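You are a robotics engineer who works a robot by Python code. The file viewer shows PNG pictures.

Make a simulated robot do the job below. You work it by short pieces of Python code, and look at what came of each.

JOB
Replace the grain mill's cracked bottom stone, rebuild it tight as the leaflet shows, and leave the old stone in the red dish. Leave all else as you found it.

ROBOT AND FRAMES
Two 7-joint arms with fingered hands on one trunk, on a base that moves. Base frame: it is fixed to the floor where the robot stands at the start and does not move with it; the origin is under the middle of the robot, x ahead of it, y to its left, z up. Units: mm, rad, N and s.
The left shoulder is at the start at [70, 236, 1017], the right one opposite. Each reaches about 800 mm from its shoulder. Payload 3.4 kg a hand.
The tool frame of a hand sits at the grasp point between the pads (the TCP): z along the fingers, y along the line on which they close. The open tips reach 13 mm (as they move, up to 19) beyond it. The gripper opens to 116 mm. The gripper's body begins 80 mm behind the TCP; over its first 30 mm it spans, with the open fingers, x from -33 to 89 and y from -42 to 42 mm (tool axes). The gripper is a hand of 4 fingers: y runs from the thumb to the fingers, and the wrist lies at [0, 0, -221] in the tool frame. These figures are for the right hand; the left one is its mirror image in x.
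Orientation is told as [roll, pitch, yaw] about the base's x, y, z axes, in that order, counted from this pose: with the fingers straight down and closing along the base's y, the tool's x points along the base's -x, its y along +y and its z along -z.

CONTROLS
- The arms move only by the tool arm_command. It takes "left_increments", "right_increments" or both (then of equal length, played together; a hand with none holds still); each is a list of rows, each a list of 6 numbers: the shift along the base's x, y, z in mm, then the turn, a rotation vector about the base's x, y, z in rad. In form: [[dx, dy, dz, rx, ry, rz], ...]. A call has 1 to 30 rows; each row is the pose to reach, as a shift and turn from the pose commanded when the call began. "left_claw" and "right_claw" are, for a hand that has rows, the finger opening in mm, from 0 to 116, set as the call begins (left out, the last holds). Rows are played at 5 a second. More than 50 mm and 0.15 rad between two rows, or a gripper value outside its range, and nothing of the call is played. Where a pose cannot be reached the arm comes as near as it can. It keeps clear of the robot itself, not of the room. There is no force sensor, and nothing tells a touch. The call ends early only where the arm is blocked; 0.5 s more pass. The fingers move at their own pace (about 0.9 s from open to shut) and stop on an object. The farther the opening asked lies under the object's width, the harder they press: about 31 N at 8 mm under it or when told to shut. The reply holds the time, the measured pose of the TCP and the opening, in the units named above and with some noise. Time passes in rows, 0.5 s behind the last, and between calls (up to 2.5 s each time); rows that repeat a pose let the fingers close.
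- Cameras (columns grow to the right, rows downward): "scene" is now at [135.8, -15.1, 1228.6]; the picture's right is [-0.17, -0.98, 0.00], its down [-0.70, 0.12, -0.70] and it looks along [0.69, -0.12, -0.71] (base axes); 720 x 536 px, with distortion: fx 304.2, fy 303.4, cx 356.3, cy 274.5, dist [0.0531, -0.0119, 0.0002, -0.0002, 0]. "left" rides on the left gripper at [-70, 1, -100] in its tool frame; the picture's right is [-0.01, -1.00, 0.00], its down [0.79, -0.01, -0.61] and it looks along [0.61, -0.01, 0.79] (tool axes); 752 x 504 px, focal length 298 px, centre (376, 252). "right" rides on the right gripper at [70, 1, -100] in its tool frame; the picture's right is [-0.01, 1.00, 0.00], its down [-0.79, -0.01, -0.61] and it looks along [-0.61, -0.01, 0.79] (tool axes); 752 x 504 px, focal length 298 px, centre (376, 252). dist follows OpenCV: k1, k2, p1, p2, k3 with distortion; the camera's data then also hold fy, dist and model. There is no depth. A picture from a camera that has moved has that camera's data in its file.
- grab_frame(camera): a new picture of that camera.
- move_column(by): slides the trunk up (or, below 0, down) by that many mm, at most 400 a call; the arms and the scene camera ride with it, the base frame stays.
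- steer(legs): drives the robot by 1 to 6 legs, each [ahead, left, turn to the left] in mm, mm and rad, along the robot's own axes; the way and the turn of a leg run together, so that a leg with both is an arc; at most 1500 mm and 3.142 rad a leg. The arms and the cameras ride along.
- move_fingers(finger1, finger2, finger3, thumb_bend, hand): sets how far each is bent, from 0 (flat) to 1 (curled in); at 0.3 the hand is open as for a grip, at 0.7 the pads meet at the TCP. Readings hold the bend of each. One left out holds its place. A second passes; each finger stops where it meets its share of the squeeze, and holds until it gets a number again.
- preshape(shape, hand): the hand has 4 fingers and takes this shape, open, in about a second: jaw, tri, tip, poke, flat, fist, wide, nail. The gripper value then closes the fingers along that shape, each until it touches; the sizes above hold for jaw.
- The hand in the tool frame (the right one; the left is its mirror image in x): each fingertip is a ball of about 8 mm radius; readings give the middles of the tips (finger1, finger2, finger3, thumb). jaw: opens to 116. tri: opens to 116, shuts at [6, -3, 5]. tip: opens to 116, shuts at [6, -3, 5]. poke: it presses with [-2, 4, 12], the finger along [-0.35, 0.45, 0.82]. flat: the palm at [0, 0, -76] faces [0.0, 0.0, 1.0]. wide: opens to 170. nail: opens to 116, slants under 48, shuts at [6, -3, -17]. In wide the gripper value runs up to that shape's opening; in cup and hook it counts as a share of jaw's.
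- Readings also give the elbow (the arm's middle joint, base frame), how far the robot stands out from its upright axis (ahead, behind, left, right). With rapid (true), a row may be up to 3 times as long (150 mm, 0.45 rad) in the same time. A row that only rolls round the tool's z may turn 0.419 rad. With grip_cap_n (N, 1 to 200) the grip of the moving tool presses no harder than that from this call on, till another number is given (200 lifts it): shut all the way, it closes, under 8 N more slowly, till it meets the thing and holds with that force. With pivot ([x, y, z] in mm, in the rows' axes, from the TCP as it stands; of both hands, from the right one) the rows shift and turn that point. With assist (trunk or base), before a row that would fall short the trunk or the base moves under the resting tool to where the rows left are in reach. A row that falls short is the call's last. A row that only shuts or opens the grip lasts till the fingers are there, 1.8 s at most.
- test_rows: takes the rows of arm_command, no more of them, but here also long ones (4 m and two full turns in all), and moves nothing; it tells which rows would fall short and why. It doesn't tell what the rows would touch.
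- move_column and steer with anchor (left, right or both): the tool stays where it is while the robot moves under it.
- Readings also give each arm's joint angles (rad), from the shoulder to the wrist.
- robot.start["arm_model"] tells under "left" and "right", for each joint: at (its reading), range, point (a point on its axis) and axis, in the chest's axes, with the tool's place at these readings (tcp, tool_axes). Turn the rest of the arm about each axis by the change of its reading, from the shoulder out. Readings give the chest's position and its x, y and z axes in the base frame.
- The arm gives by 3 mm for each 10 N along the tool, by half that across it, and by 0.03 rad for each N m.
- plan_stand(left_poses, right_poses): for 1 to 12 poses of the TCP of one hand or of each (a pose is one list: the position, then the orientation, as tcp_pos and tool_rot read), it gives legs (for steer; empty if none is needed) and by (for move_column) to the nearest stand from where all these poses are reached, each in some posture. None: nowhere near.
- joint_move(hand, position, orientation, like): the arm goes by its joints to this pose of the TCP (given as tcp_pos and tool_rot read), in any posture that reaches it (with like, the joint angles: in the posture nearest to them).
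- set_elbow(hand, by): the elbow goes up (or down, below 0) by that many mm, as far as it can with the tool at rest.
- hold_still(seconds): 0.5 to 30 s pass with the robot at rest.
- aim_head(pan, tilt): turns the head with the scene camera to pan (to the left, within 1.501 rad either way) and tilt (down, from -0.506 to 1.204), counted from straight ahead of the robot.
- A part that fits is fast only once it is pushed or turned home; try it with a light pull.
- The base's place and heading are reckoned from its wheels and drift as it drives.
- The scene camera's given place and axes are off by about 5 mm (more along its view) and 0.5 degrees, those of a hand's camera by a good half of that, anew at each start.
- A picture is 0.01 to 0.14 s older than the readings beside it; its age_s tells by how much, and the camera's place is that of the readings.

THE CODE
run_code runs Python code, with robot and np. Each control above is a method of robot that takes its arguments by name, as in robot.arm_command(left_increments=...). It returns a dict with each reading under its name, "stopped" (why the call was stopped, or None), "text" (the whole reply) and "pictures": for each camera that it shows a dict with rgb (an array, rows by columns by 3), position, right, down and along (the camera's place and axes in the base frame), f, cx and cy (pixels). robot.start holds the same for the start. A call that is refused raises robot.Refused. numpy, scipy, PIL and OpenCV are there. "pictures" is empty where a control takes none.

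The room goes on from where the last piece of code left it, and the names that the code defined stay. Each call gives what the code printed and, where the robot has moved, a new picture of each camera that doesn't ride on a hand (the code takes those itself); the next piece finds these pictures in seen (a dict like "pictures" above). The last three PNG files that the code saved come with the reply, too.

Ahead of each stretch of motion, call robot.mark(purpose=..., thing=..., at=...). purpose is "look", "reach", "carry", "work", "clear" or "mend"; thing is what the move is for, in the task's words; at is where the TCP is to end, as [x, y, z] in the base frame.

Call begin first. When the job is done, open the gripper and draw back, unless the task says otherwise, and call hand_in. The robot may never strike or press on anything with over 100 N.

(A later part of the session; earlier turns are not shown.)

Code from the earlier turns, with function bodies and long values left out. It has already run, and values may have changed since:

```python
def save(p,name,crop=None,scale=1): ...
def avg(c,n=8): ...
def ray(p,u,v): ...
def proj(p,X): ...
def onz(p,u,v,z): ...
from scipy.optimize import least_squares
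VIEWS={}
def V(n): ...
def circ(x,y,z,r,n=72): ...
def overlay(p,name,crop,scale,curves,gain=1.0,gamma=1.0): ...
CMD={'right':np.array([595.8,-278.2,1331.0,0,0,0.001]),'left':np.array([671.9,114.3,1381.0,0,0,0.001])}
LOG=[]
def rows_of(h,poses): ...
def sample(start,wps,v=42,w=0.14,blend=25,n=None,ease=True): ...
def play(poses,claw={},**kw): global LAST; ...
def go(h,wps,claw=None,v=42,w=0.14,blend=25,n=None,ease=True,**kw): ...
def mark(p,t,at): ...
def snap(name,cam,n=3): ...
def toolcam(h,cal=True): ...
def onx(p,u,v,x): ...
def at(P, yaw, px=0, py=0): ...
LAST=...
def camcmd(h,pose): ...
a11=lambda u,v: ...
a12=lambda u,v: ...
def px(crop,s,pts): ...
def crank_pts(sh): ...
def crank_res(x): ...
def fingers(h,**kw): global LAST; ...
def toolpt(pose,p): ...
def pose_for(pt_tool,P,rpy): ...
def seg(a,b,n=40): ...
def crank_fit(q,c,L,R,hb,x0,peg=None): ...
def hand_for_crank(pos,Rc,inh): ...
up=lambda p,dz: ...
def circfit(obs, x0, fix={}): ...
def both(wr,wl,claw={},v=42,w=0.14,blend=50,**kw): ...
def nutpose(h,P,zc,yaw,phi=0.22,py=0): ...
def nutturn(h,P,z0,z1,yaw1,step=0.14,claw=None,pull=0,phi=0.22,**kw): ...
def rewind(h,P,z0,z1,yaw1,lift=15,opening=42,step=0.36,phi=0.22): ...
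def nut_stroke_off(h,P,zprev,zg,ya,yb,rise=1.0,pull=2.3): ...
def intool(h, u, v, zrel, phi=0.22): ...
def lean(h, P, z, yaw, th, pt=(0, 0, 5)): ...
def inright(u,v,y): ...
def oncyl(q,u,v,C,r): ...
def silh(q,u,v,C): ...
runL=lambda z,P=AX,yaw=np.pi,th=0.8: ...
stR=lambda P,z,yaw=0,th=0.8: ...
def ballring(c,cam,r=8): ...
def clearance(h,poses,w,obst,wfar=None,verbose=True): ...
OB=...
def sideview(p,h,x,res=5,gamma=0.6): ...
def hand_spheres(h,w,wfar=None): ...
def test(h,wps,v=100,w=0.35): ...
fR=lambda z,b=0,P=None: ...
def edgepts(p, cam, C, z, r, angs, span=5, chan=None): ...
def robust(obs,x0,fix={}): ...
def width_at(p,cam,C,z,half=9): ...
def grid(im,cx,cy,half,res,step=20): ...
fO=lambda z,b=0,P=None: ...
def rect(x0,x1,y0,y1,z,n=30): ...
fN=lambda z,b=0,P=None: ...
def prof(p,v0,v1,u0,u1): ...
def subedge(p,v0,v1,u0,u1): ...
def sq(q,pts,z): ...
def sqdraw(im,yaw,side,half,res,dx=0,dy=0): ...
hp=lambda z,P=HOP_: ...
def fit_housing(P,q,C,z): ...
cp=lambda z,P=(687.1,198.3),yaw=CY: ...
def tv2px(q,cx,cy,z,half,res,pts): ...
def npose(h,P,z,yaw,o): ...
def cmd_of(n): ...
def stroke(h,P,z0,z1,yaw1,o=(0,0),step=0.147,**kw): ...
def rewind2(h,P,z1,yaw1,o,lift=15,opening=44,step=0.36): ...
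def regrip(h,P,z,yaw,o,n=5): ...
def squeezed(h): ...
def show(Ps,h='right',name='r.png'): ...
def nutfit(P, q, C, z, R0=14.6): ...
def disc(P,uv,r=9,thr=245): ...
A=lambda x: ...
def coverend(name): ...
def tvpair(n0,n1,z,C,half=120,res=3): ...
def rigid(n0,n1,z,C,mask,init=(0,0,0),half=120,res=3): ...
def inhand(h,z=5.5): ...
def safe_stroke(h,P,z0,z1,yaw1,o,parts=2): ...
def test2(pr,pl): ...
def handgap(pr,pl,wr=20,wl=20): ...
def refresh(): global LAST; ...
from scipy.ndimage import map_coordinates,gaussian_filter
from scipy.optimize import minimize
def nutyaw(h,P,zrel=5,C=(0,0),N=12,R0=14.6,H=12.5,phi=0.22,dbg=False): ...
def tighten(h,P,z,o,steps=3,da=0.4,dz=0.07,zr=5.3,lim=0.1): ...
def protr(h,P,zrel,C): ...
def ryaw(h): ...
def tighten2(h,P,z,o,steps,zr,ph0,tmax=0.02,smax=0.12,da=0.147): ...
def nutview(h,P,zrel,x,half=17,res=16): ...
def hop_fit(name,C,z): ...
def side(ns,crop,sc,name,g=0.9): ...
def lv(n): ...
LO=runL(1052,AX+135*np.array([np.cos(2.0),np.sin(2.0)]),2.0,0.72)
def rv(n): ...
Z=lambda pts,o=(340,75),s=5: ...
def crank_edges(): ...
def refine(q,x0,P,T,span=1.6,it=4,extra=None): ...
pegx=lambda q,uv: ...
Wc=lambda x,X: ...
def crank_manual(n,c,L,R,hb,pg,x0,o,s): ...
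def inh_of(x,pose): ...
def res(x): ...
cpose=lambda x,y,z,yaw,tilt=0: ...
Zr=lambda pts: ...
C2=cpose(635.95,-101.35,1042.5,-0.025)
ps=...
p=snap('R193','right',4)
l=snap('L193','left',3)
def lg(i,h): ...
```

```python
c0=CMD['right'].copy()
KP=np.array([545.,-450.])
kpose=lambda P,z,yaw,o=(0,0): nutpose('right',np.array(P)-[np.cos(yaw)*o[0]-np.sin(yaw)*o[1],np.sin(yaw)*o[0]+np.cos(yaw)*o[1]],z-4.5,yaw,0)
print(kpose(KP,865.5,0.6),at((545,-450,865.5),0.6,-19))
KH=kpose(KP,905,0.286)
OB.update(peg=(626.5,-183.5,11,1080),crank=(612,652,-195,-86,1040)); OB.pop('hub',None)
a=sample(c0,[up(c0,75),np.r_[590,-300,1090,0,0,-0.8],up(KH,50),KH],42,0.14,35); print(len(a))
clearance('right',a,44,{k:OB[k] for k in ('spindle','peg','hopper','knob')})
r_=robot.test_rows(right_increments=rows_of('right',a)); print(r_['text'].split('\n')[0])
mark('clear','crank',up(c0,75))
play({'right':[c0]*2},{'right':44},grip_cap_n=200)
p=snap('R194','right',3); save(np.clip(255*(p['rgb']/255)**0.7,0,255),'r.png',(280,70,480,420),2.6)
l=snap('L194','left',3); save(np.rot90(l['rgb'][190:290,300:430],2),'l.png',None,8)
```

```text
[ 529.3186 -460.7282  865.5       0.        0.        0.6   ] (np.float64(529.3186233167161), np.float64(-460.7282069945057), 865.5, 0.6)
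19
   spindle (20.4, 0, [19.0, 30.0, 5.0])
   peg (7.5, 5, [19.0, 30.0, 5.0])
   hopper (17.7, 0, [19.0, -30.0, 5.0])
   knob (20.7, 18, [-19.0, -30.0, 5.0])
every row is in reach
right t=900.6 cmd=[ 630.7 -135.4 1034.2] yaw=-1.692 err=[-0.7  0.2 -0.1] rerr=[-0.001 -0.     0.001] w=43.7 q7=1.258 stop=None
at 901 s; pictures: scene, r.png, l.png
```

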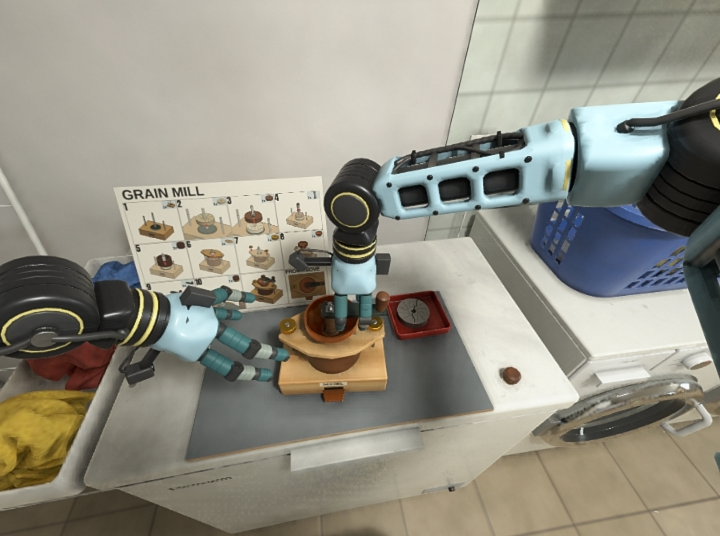

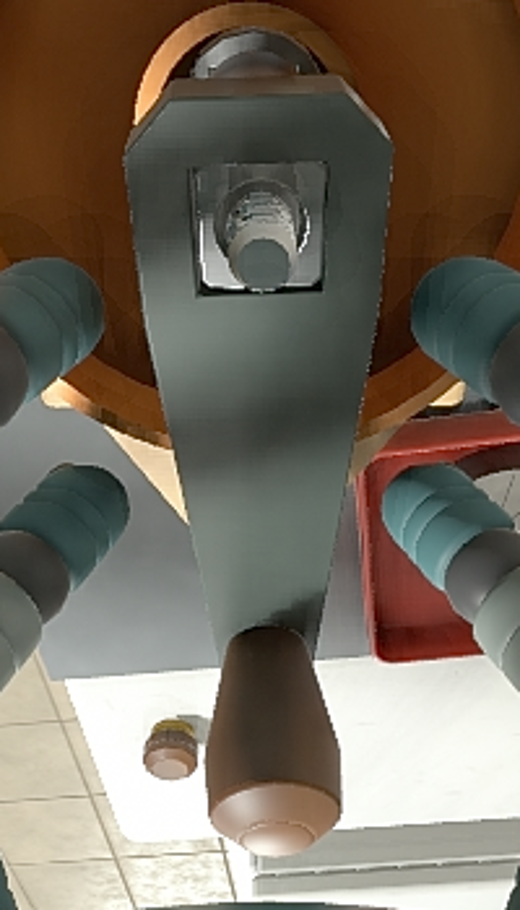

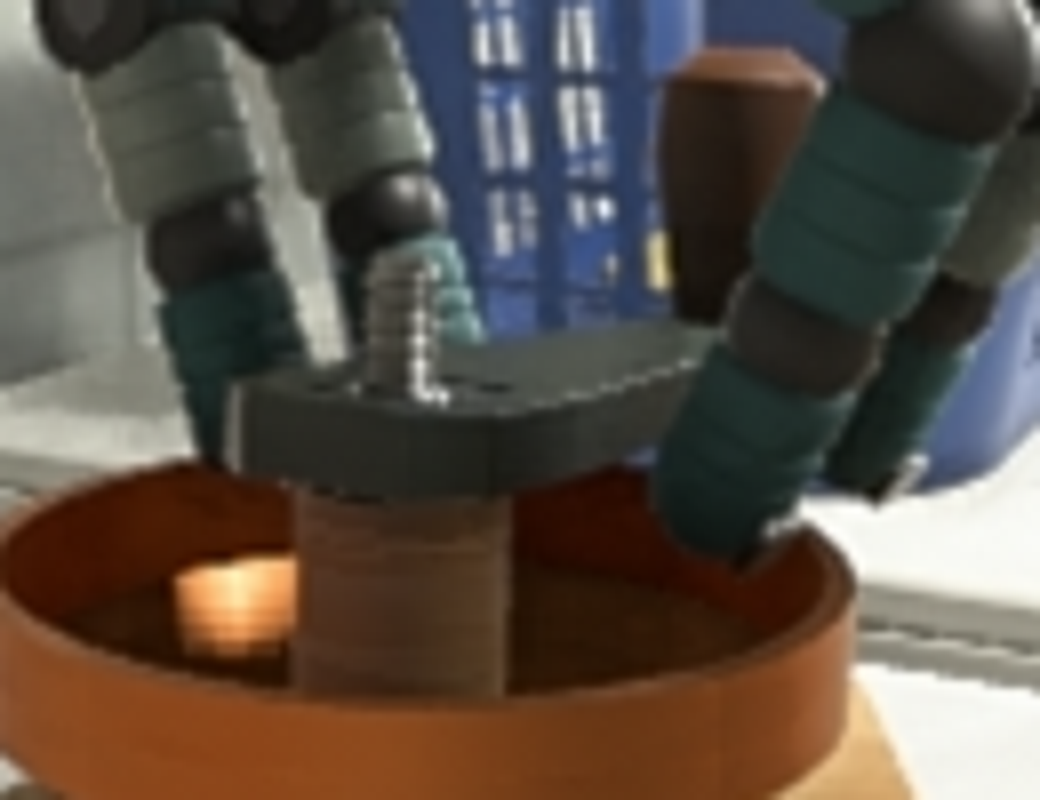

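```python
a=sample(c0,[up(c0,80),np.r_[590,-215,1115,0,0,-1.2],np.r_[550,-380,1010,0,0,-0.2],up(KH,30),KH],42,0.14,30); print(len(a))
clearance('right',a,44,{k:OB[k] for k in ('spindle','peg','hopper','knob')})
mark('reach','knob',kpose(KP,865.5,0.286))
play({'right':a})
p=snap('R195','right',4); save(np.clip(255*(p['rgb']/255)**0.6,0,255),'r.png',(340,170,420,270),11)
save(np.clip(255*(VIEWS['R23'][0]['rgb']/255)**0.6,0,255),'l.png',(335,220,425,315),11)
```

```text
19
   spindle (20.4, 0, [19.0, 30.0, 5.0])
   peg (18.2, 5, [19.0, 30.0, 5.0])
   hopper (17.6, 0, [19.0, -30.0, 5.0])
   knob (20.7, 18, [-19.0, -30.0, 5.0])
right t=905.0 cmd=[ 526.8 -455.4  905. ] yaw=0.286 err=[-1.4 -0.7 -1.5] rerr=[ 0.003 -0.001  0.001] w=43.9 q7=-1.292 stop=None
at 905 s; pictures: scene, r.png, l.png
```

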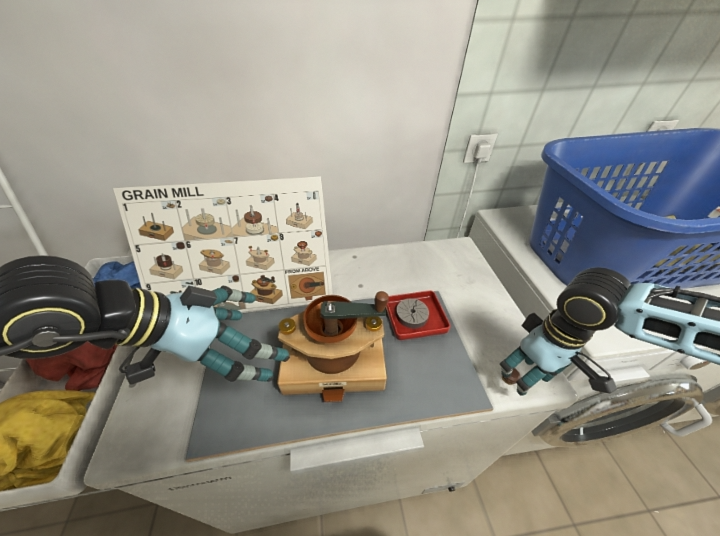

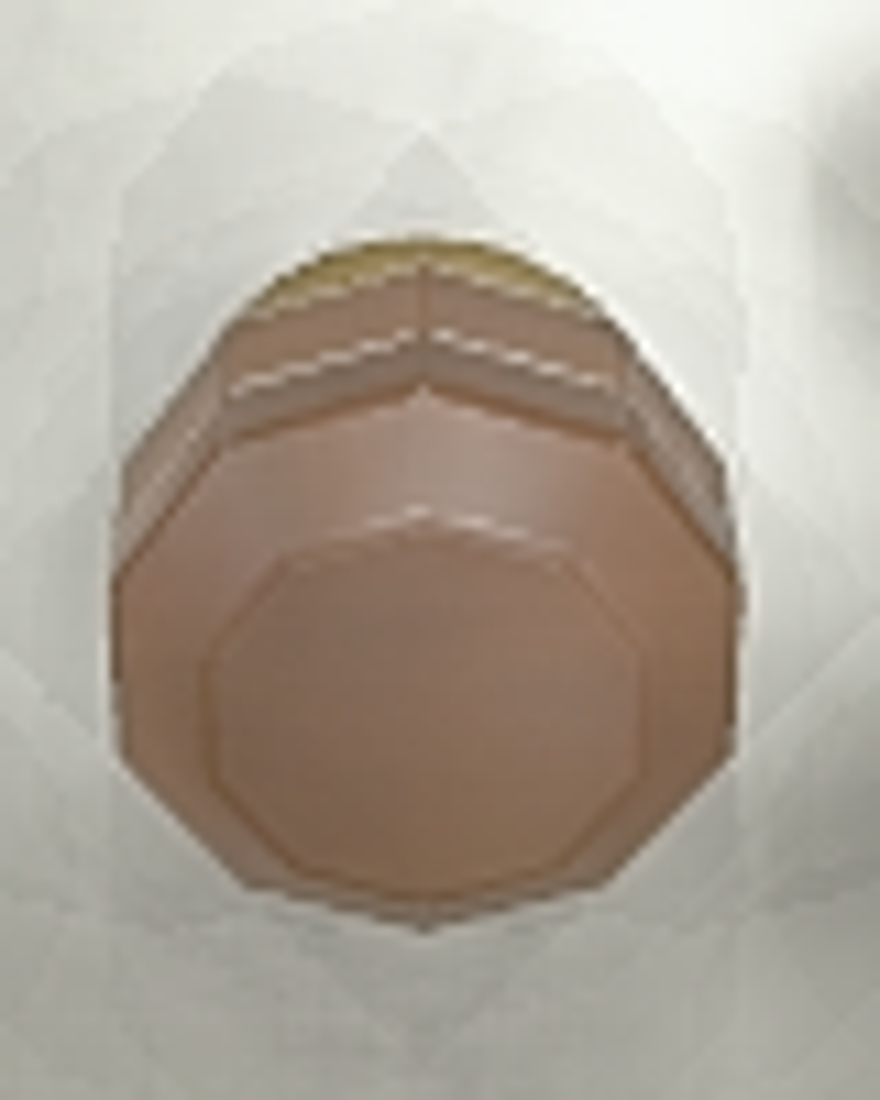

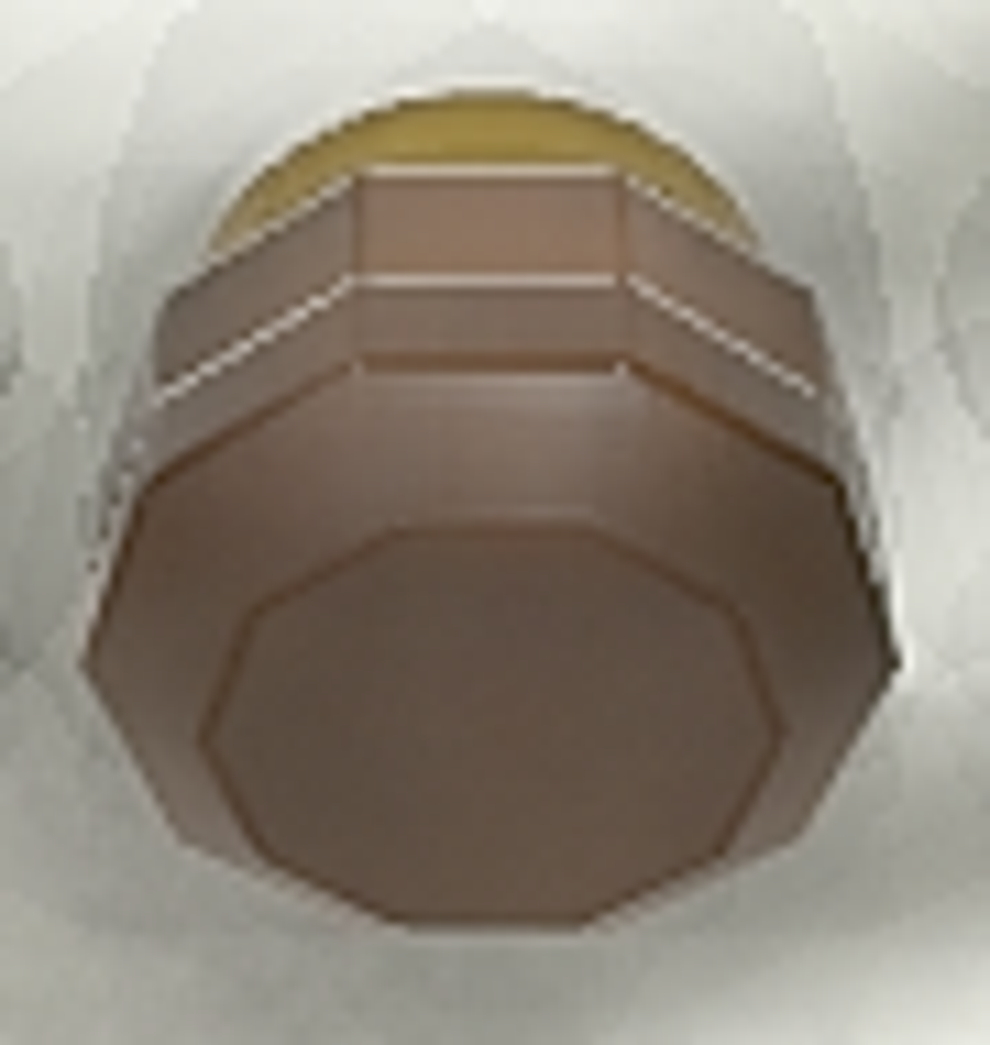

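```python
QK=camcmd('right',kpose((0,0),0,0))   # knob frame: pinch axis at origin, TCP at z=0, yaw 0
A=Z([(357,366),(622,366),(838,480),(901,662),(803,835),(180,842),(81,662),(143,488)],(335,220),11)
At=Z([(395,527),(590,527),(737,612),(781,735),(725,855),(585,928),(400,928),(262,857),(203,740),(250,615)],(335,220),11)
Am=Z([(353,282),(627,282),(822,398),(152,402)],(335,220),11); Ab=Z([(358,172),(620,172),(815,292),(162,298)],(335,220),11)
B=Z([(423,388),(628,443),(742,585),(735,755),(608,885),(427,933),(250,885),(120,755),(110,587),(222,445)],(340,170),11)
Bt=Z([(423,515),(565,552),(645,655),(643,775),(558,865),(426,900),(293,865),(212,778),(205,660),(285,555)],(340,170),11)
Bm=Z([(423,333),(622,388),(225,392)],(340,170),11); Bb=Z([(425,262),(618,322),(232,322)],(340,170),11)
def ringpts(x,y,z,ph,R): t=ph+np.arange(10)*np.pi/5; return np.c_[x+R*np.cos(t),y+R*np.sin(t),z+0*t]
def near(P,uv): d=uv[:,None]-proj(QK,P)[None]; j=np.linalg.norm(d,axis=2).argmin(1); return d[np.arange(len(uv)),j].ravel()
def res(p):
    xa,ya,pa,xb,yb,pb,zt,Rt_,ds,Rs,dm,Rm_,db,Rb=p; o=[]
    for (x,y,z,ph),obs in (((xa,ya,zt,pa),(At,A,Am,Ab)),((xb,yb,zt-(903.5-866.2),pb),(Bt,B,Bm,Bb))):
        for (d,R),uv in zip(((0,Rt_),(ds,Rs),(dm,Rm_),(db,Rb)),obs): o.append(near(ringpts(x,y,z-d,ph,R),uv))
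    return np.concatenate(o)
so=least_squares(res,[0,0,0.314,0,0,0,8,11,4,16,9,16.5,15,16]); print(so.x.round(2),np.abs(so.fun).max().round(2))
KS=so.x[7:]
```

```text
[-6.44  0.62  0.31 -5.52  0.55 -0.   14.   10.3   3.54 14.78  8.07 14.87 14.39 15.07] 0.9
at 905 s; pictures: none, as the robot has not moved
```

```python
def res(p):
    xa,ya,pa,za,xb,yb,pb,zb,Rt_,ds,dm,Rm_,db,Rb=p; o=[]
    for (x,y,z,ph),obs in (((xa,ya,za,pa),(At,A,Am,Ab)),((xb,yb,zb,pb),(Bt,B,Bm,Bb))):
        for (d,R),uv in zip(((0,Rt_),(ds,15.8),(dm,Rm_),(db,Rb)),obs): o.append(near(ringpts(x,y,z-d,ph,R),uv))
    return np.concatenate(o)
so=least_squares(res,[0,0,0.314,8,0,0,0,-31,11,4,9,16.5,15,16]); print(so.x.round(2),np.abs(so.fun).max().round(2))
Rt_,ds,dm,Rm_,db,Rb=so.x[8:]
def knobfit(P,z0,C=(0,0.6),zw=0.3):
    im=np.stack([gaussian_filter(P['rgb'][:,:,k].astype(float),0.55) for k in range(3)],2); st=np.pi/5
    al=[np.linspace(0,2*np.pi,70,endpoint=False),np.linspace(0,2*np.pi,90,endpoint=False),np.pi+np.linspace(-0.9,0.9,26)]
    aa=np.concatenate(al); RR=np.concatenate([np.full(len(a),r) for a,r in zip(al,(Rt_,15.8,Rb))]); dd=np.concatenate([np.full(len(a),d) for a,d in zip(al,(0,ds,db))])
    def pts(x,dr):
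        r=RR*np.cos(st/2)/np.cos((aa-x[2])%st-st/2)+dr
        return proj(QK,np.c_[x[0]+r*np.cos(aa),x[1]+r*np.sin(aa),x[3]-dd])
    def smp(a): return np.stack([map_coordinates(im[:,:,k],[a[:,1],a[:,0]],order=1) for k in range(3)],1)
    def score(x):
        a,b,c=smp(pts(x,0.4)),smp(pts(x,0)),smp(pts(x,-0.4))
        return -np.log(np.linalg.norm(a-b,axis=1)+np.linalg.norm(b-c,axis=1)+2).mean()+0.002*zw*(x[3]-z0)**2
    c=[(score(np.array([C[0]+dx,C[1]+dy,a,z0])),dx,dy,a) for dx in np.arange(-4,4.1,.5) for dy in np.arange(-2.5,2.6,.5) for a in np.arange(0,st,st/6)]
    c.sort(); out=[]
    for s_,dx,dy,a in c[:4]:
        x0=np.array([C[0]+dx,C[1]+dy,a,z0]); out.append(minimize(score,x0,method='Nelder-Mead',options=dict(initial_simplex=np.vstack([x0,x0+np.diag([.3,.3,.05,.5])]),xatol=0.004,fatol=1e-4,maxfev=400)))
    b=min(out,key=lambda r:r.fun); x=b.x.copy(); x[2]=(x[2]+st/2)%st-st/2
    return x.round(3),round(b.fun,2)
import time; t0=time.time()
for n,z0 in (('R8',7),('R9',7),('R10',7),('R11',7),('R12',7),('R13',7),('R15',7),('R16',7),('R18',7),('R19',7),('R21',8),('R23',8),('R195',-31)): print(n,cmd_of(n)[[2,5]],knobfit(VIEWS[n][0],z0))
print(time.time()-t0)
```

```text
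[ -0.82   0.66   0.31   8.19   0.16   0.58  -0.   -31.7   11.01   3.78   8.63  15.9   15.39  16.12] 0.9
R8 [1057.    -3.3] (array([-0.827,  0.735, -0.308,  6.607]), np.float64(-3.77))
R9 [1057.    -3.3] (array([ 0.166,  1.035, -0.259,  6.244]), np.float64(-3.81))
R10 [1057.     -2.36] (array([ 0.585,  0.81 , -0.237,  5.582]), np.float64(-3.94))
R11 [1059.    0.] (array([-0.647,  0.812, -0.214,  7.352]), np.float64(-3.48))
R12 [1059.8     2.45] (array([-0.525,  0.642, -0.217,  7.187]), np.float64(-3.31))
R13 [1058.    -3.4] (array([ 0.393, -0.301, -0.022,  6.214]), np.float64(-3.68))
R15 [1059.8     2.45] (array([-0.639,  0.208, -0.122,  7.069]), np.float64(-3.35))
R16 [1060.7   -3.4] (array([-1.515, -0.229,  0.047,  6.108]), np.float64(-3.67))
R18 [1062.      2.45] (array([-0.87 ,  0.333,  0.177,  6.978]), np.float64(-3.35))
R19 [1090.      2.45] (array([-2.129,  0.868,  0.285,  9.102]), np.float64(-3.41))
R21 [866.8   0.6] (array([-1.324,  0.627,  0.271,  8.545]), np.float64(-3.44))
R23 [866.8   0.6] (array([-1.138,  0.551,  0.306,  8.452]), np.float64(-3.68))
R195 [905.      0.286] (array([  0.059,   0.361,  -0.013, -31.176]), np.float64(-3.51))
10.792304992675781
at 905 s; pictures: none, as the robot has not moved
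```

```python
KG=kpose((544.8,-450.3),867.5,0.286)
go('right',[KG],v=12)
def kin(z0=6.5):
    p=avg('right',2); x,s=knobfit(p,z0); t=np.array(LAST['right_fingertips']); print('   knob in hand',x,s,'tips',t[:,1]); return p,x
def ksq():
    t=np.array(LAST['right_fingertips']); return t[0,1]-t[3,1]<14 and 33<t[1,1]-t[2,1]<42.5
def kshow(Ps,name='r.png'):
    save(np.hstack([np.clip(255*(P['rgb']/255)**0.7,0,255).astype(np.uint8)[200:330,325:435] for P in Ps]),name,None,min(7,13/len(Ps)))
p,x=kin()
if abs(x[0])<1.2 and abs(x[1]-0.6)<1.5 and abs(x[2])<0.08:
    play({'right':[KG]*7},{'right':0}); print(ksq())
    p2,x=kin(); kshow([p,p2])
else: kshow([p])
```

```text
right t=907.3 cmd=[ 526.6 -455.7  867.5] yaw=0.286 err=[-0.3 -0.4  0.2] rerr=[ 0.001 -0.003 -0.001] w=43.9 q7=-1.264 stop=None
   knob in hand [-0.805  0.476 -0.017  6.394] -3.72 tips [ 29.9  29.  -29.5 -30.3]
right t=913.6 cmd=[ 526.6 -455.7  867.5] yaw=0.286 err=[-0.3 -0.4  0. ] rerr=[ 0.001 -0.003 -0.001] w=6.8 q7=-1.265 stop=None
True
   knob in hand [ 0.349 -0.729 -0.187  7.428] -3.58 tips [  6.3  18.9 -21.1  -3.5]
at 914 s; pictures: scene, r.png
```

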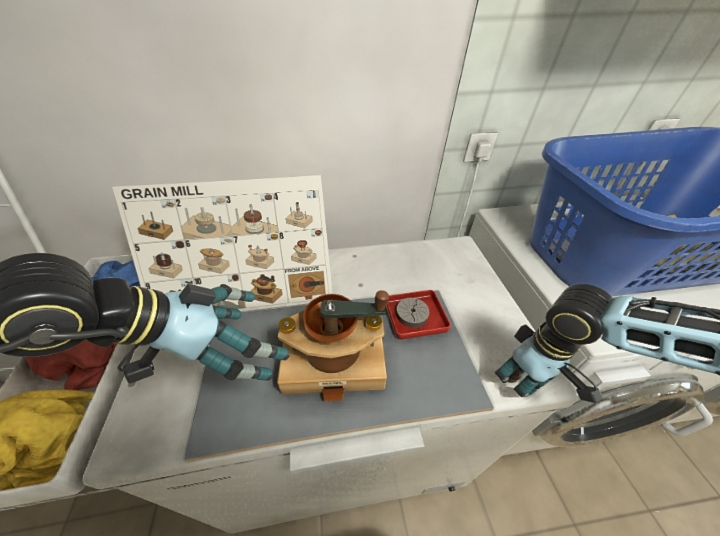

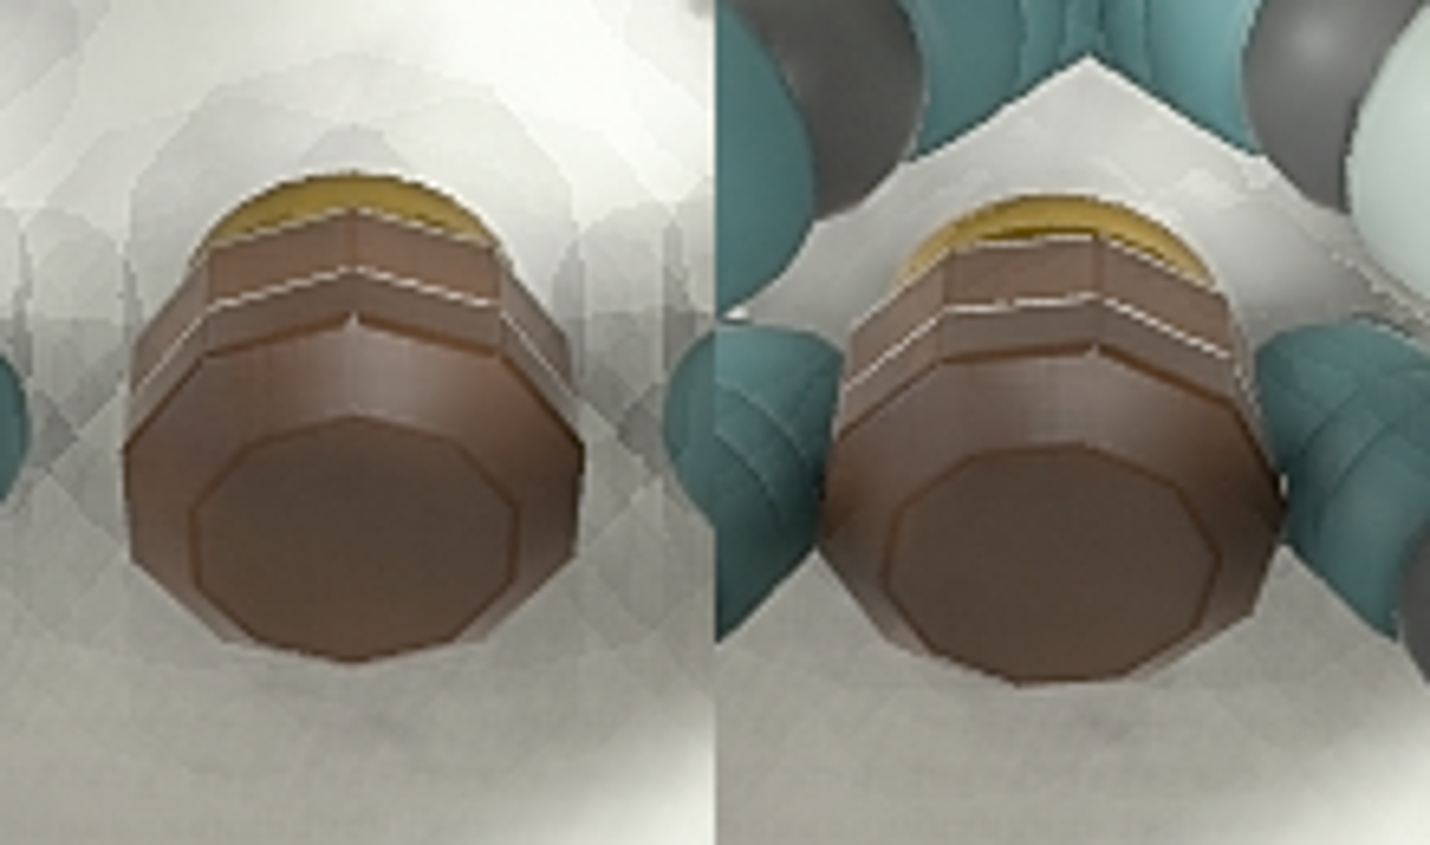

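```python
SP=np.array([635.5,-101.9]); ko=(0.6,-1.3)
K1=kpose(SP,1090,2.45,ko)
a=sample(KG,[up(KG,90),kpose((545,-290),1085,1.2),kpose((590,-150),1112,2.1),K1],42,0.14,50); print(len(a))
clearance('right',a,0,{k:OB[k] for k in ('spindle','peg','hopper','crank')},wfar=26)
print(min(handgap(p_,LO,26,106) for p_ in a), min(handgap(kpose(SP,1058,y_),LO,44,106) for y_ in np.arange(-3.4,2.5,0.2)))
print([toolpt(p_,[-19,0,17]).round().tolist() for p_ in a[-8:]])
r_=robot.test_rows(right_increments=rows_of('right',a)); print(r_['text'].split('\n')[0])
side(['R19'],(300,130,460,330),4,'r.png',0.7)
```

```text
20
   spindle (27.5, 19, [-19.0, -21.0, 5.0])
   peg (12.4, 16, [19.0, 8.0, 5.0])
   hopper (55.0, 19, [19.0, 8.0, 5.0])
   crank (37.0, 19, [-19.0, 21.0, 5.0])
85.9 34.4
[[568.0, -216.0, 1082.0], [574.0, -196.0, 1086.0], [581.0, -176.0, 1090.0], [590.0, -157.0, 1091.0], [602.0, -138.0, 1088.0], [618.0, -121.0, 1081.0], [630.0, -108.0, 1075.0], [635.0, -103.0, 1073.0]]
every row is in reach
at 916 s; pictures: scene, r.png
```

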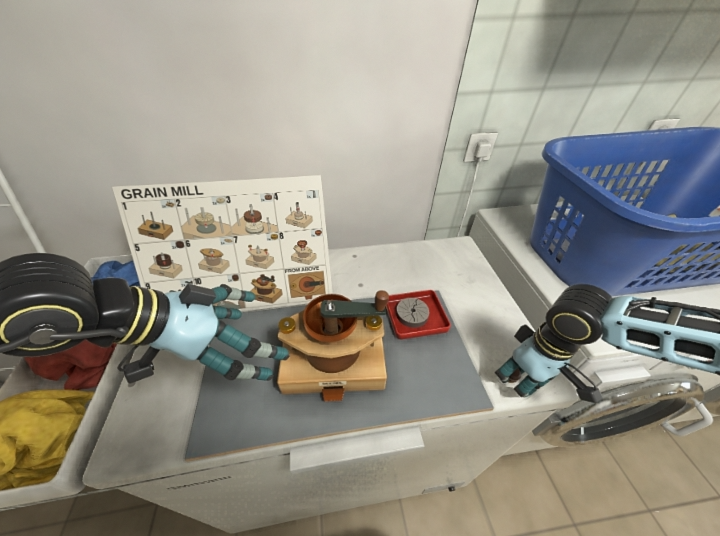

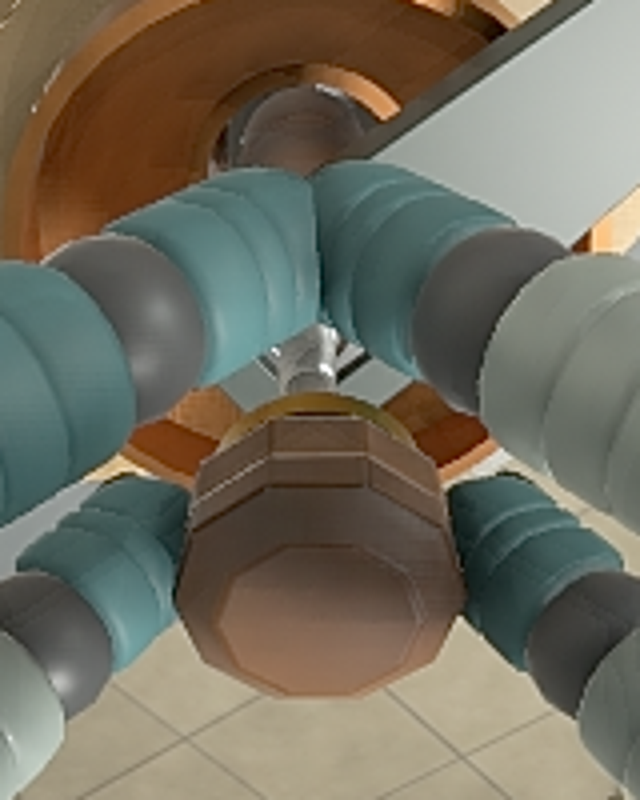

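```python
K1=kpose(SP,1097,2.45,ko)
a=sample(KG,[up(KG,90),kpose((545,-290),1090,1.2),kpose((588,-145),1120,2.1),K1],42,0.14,50); print(len(a))
clearance('right',a,0,{k:OB[k] for k in ('spindle','peg')},wfar=26)
mark('carry','knob',kpose(SP,1061,2.45,ko))
play({'right':a})
p,x=kin(7.4); p=snap('R196','right',4); save(np.clip(255*(p['rgb']/255)**0.7,0,255),'r.png',(335,180,425,320),7)
l=snap('L196','left',3); save(np.rot90(l['rgb'][200:330,315:445],2),'l.png',None,7)
```

```text
20
   spindle (34.0, 19, [-19.0, -21.0, 5.0])
   peg (20.6, 16, [19.0, 8.0, 5.0])
right t=921.9 cmd=[ 649.8 -115.4 1097. ] yaw=2.450 err=[ 1.4 -1.7  1.1] rerr=[-0.003 -0.001 -0.003] w=6.8 q7=-2.868 stop=None
   knob in hand [ 0.517 -0.86  -0.251  8.102] -3.43 tips [  6.3  18.  -21.1  -3.5]
at 926 s; pictures: scene, r.png, l.png
```

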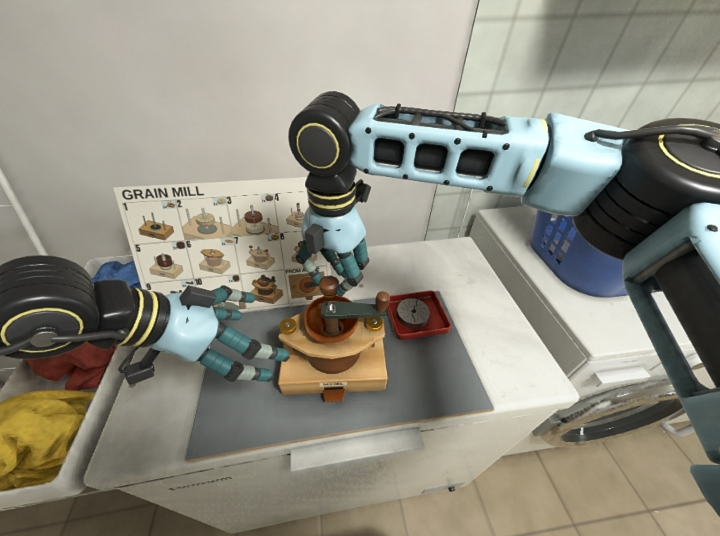

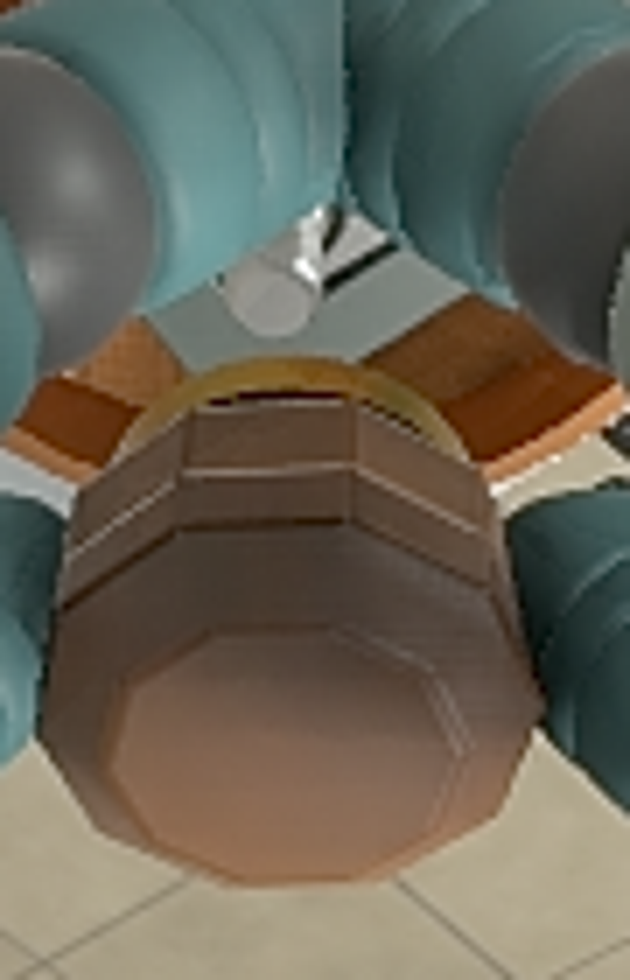

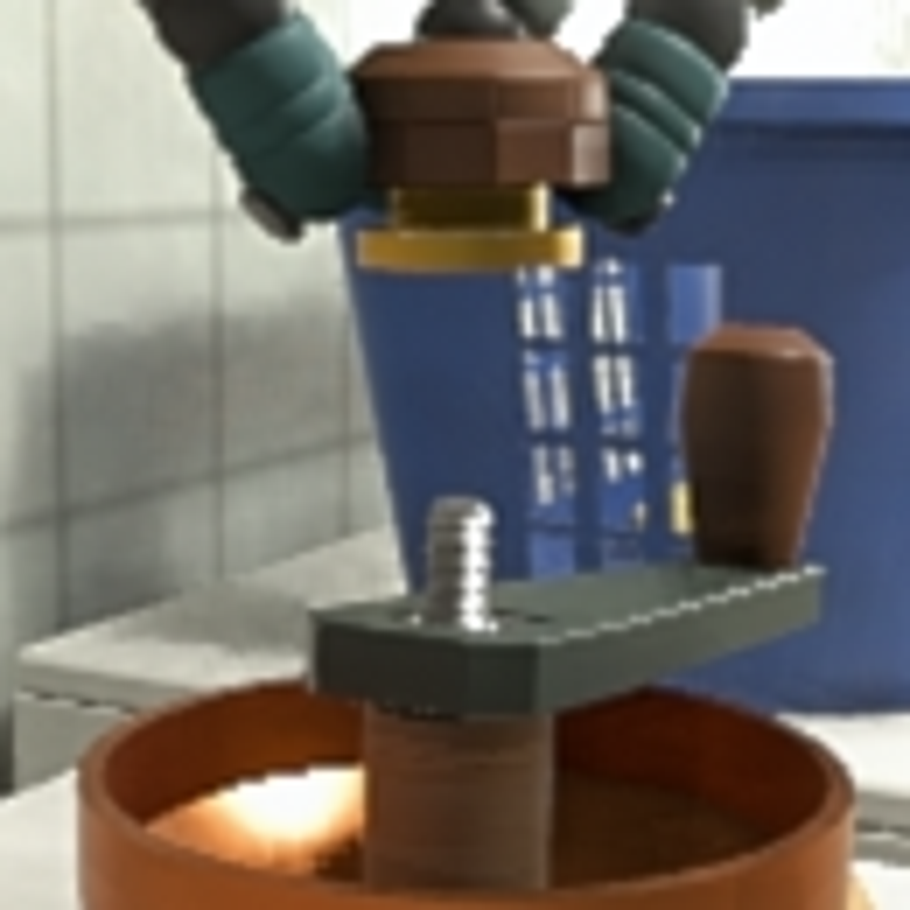

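```python
Zr=lambda pts:Z(pts,(335,180),7)
qa=VIEWS['R196'][0]; print('cam z reading vs cmd',qa['position']-camcmd('right',K1)['position'], toolcam('right')['position'])
for dz in (0,1.1): print('spindle in hand',onz(QK,*Zr([(272,298)])[0],1052.5-1097-dz).round(2))
def collar(P,ztop,C):
    E=edgepts(P,QK,C,ztop-24,14.2,np.pi+np.linspace(-0.95,0.95,25),2.5)
    return robust([(QK,E)],(C[0],C[1],ztop-24,14.2),{'z':ztop-24,'r':COLR})[0]
E=edgepts(VIEWS['R23'][0],QK,(-1.1,0.55),8.3-24,14.2,np.pi+np.linspace(-0.95,0.95,25),4)
print(robust([(QK,E)],(-1,0.5,8.3-24,14.2),{'z':8.3-24,'x':-1.0}))
COLR=robust([(QK,E)],(-1,0.5,8.3-24,14.2),{'z':8.3-24,'x':-1.0})[0][3]
print('collar',collar(qa,8.0,(0.5,-0.8)), collar(VIEWS['R23'][0],8.3,(-1,0.5)))
ql=lv('L196'); 
for uv in ((470,262),(461,497),(459,880)):
    u=445-uv[0]/7-0.5; v=330-uv[1]/7-0.5; o_,d_=ray(ql,u,v); t=((SP-o_[:2])@d_[:2])/(d_[:2]@d_[:2]); print((o_+t*d_).round(1))
```

```text
cam z reading vs cmd [ 2.0719 -0.827   4.2757] [ 68.6946   0.0786 -98.0243]
spindle in hand [  0.3  -2.1 -44.5]
spindle in hand [  1.   -2.1 -45.6]
(array([ -1.  ,   0.58, -15.7 ,  13.33]), np.float64(0.49), [25])
collar [  0.46  -0.67 -16.    13.33] [ -1.02   0.58 -15.7   13.33]
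[ 633.9 -102.6 1082.1]
[ 634.7 -102.3 1054.3]
[ 634.6 -102.3 1006.4]
at 926 s; pictures: none, as the robot has not moved
```

```python
SP=SP+[1.3,0.5]
K2=kpose(SP,1072.5,2.45,ko)
go('right',[K2],v=9)
p=snap('R197','right',3); save(np.clip(255*(p['rgb']/255)**0.7,0,255),'r.png',(315,140,445,320),5)
l=snap('L197','left',4); save(np.rot90(l['rgb'][220:310,335:425],2),'l.png',None,10)
S=snap('S197','scene',5); save(S,'s.png',(305,280,355,330),18)
```

```text
right t=928.9 cmd=[ 651.1 -114.9 1072.5] yaw=2.450 err=[-1.5  0.8  1. ] rerr=[-0.005  0.    -0.003] w=6.8 q7=-2.859 stop=None
at 933 s; pictures: scene, r.png, l.png, s.png
```

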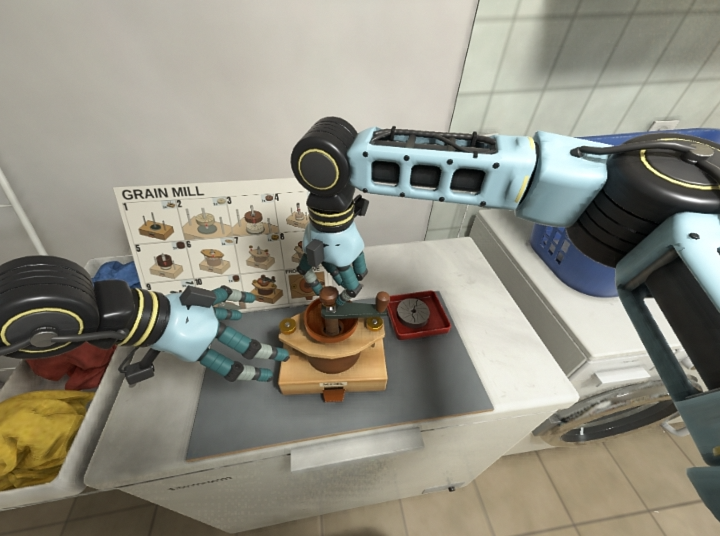

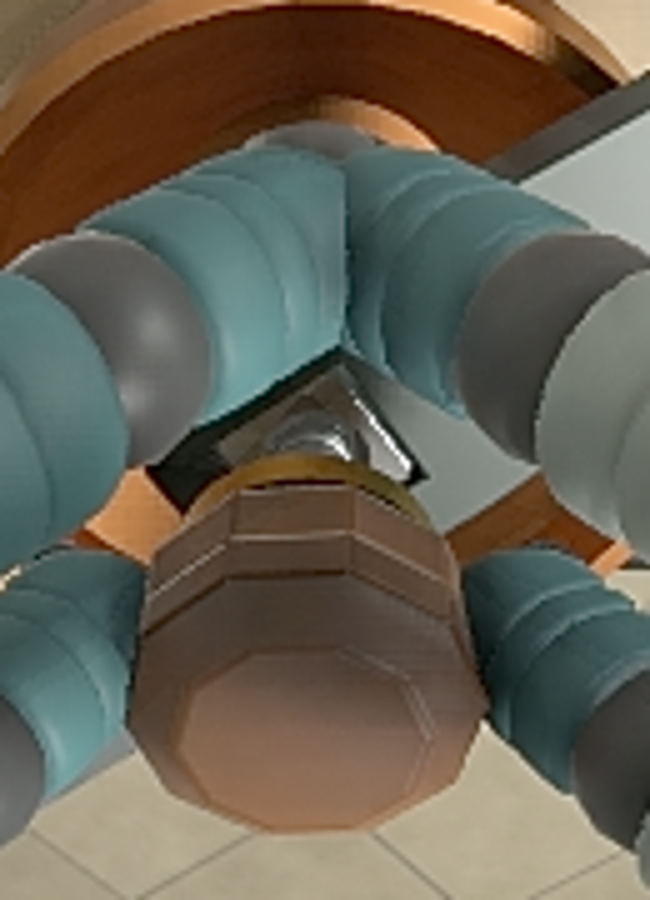

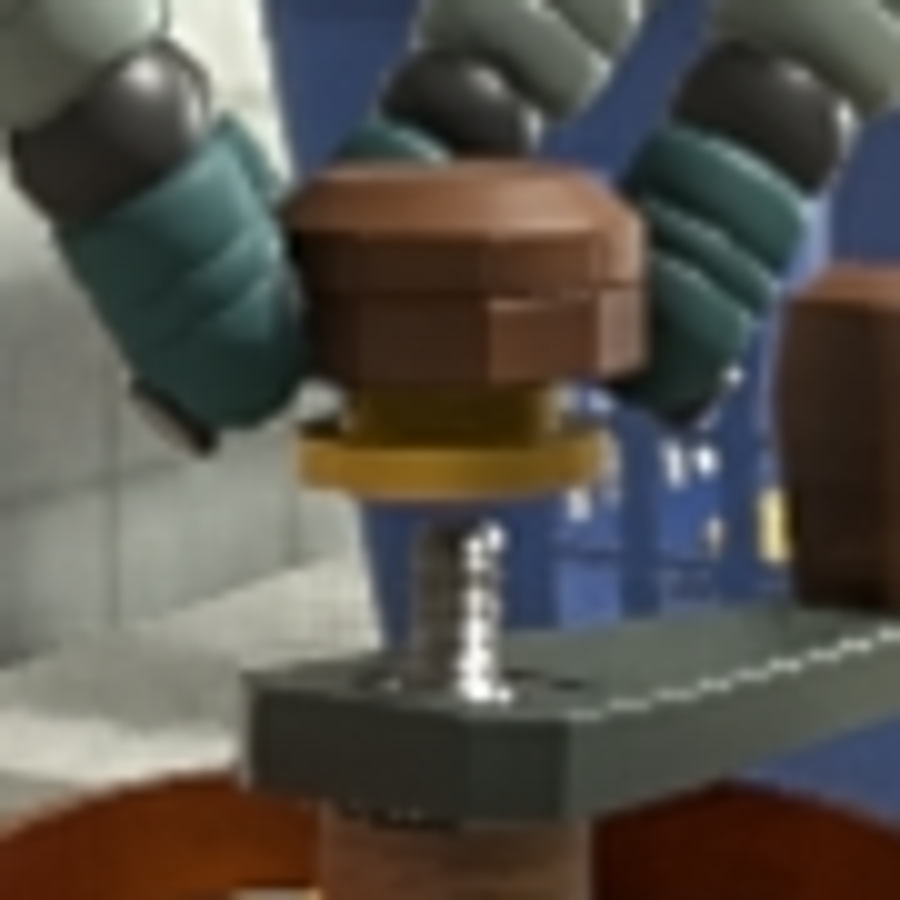

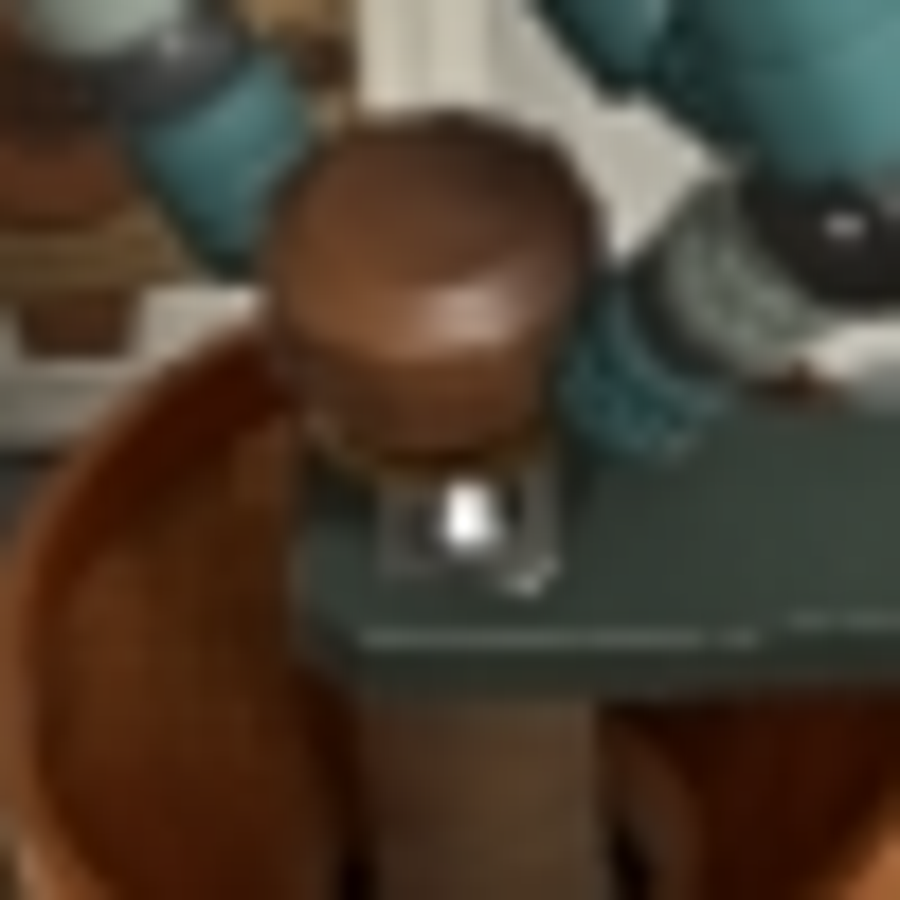

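```python
qs=V('S197')
E=edgepts(S,qs,(636,-101),1077.5,15.4,np.linspace(-1.9,1.9,30),3); print('knob shoulder',robust([(qs,E)],(636,-101,1077.5,15.4),{'z':1077.5,'r':15.4}))
Zs=lambda pts:Z(pts,(305,280),18)
print('sleeve',[onx(qs,*p_,636.5).round(1) for p_ in Zs([(378,790),(605,790),(491,790)])])
print('square',[onz(qs,*p_,1039.3).round(1) for p_ in Zs([(378,578),(560,585)])])
print('knob',[onx(qs,*p_,636.5).round(1) for p_ in Zs([(265,268),(600,240),(432,254)])])
Zr=lambda pts:Z(pts,(315,140),5)
for dz in (0,1):
    z=1039.3-1072.5-dz
    print([onz(QK,*p_,z).round(2) for p_ in Zr([(337,362),(415,475),(215,450),(312,410)])])
overlay(qs,'s.png',(305,280,355,330),18,[circ(636.5,-101,1077.5,15.4,36),circ(636.5,-101,1057,13.3,36),circ(636.5,-101,1039,7.5,24),circ(636.5,-101,1010,11.3,24)])
```

```text
knob shoulder (array([ 637.68, -100.89, 1077.5 ,   15.4 ]), np.float64(0.16), [17])
sleeve [array([636.5, -91.1, 996.9]), array([ 636.5, -113.6,  991.4]), array([ 636.5, -102.3,  994.2])]
square [array([ 629.9,  -93.1, 1039.3]), array([ 626.2, -109.7, 1039.3])]
knob [array([ 636.5,  -86.2, 1077.4]), array([ 636.5, -116.1, 1075.4]), array([ 636.5, -101. , 1076.4])]
[array([-12.6,   2.5, -33.2]), array([  1.2,  10.8, -33.2]), array([ -2.2, -10.3, -33.2]), array([ -7. ,  -0.1, -33.2])]
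[array([-12. ,   2.5, -34.2]), array([  1.9,  10.9, -34.2]), array([ -1.6, -10.3, -34.2]), array([ -6.4,  -0.1, -34.2])]
at 933 s; pictures: s.png
```

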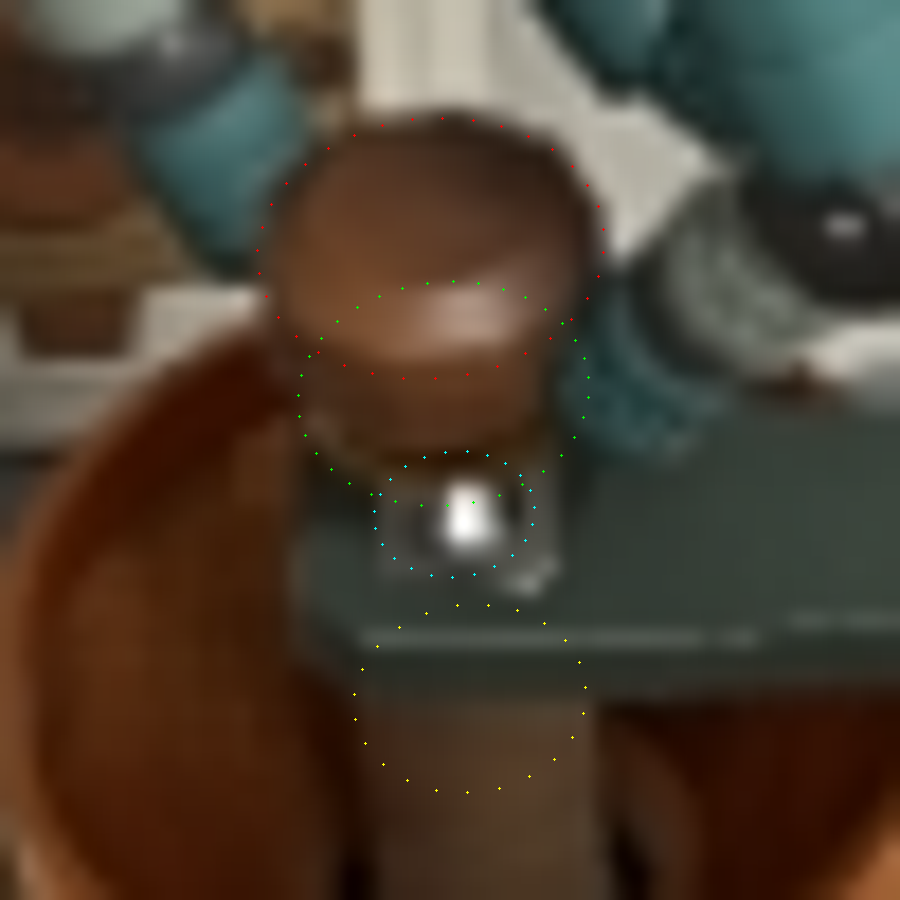

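```python
SP=SP+[0.3,-1.2]
play({'right':[kpose(SP,z,2.45,ko) for z in (1071,1069,1066,1063,1061)]})
l=snap('L198','left',3); save(np.rot90(l['rgb'][220:310,335:425],2),'l.png',None,10)
p,x=kin(8); kshow([p])
```

```text
right t=936.2 cmd=[ 651.4 -116.1 1061. ] yaw=2.450 err=[-0.8  0.2  1.6] rerr=[-0.005  0.    -0.003] w=6.8 q7=-2.862 stop=None
   knob in hand [-2.185 -0.957 -0.242 10.64 ] -3.24 tips [  6.3  18.  -21.1  -3.5]
at 938 s; pictures: scene, l.png, r.png
```

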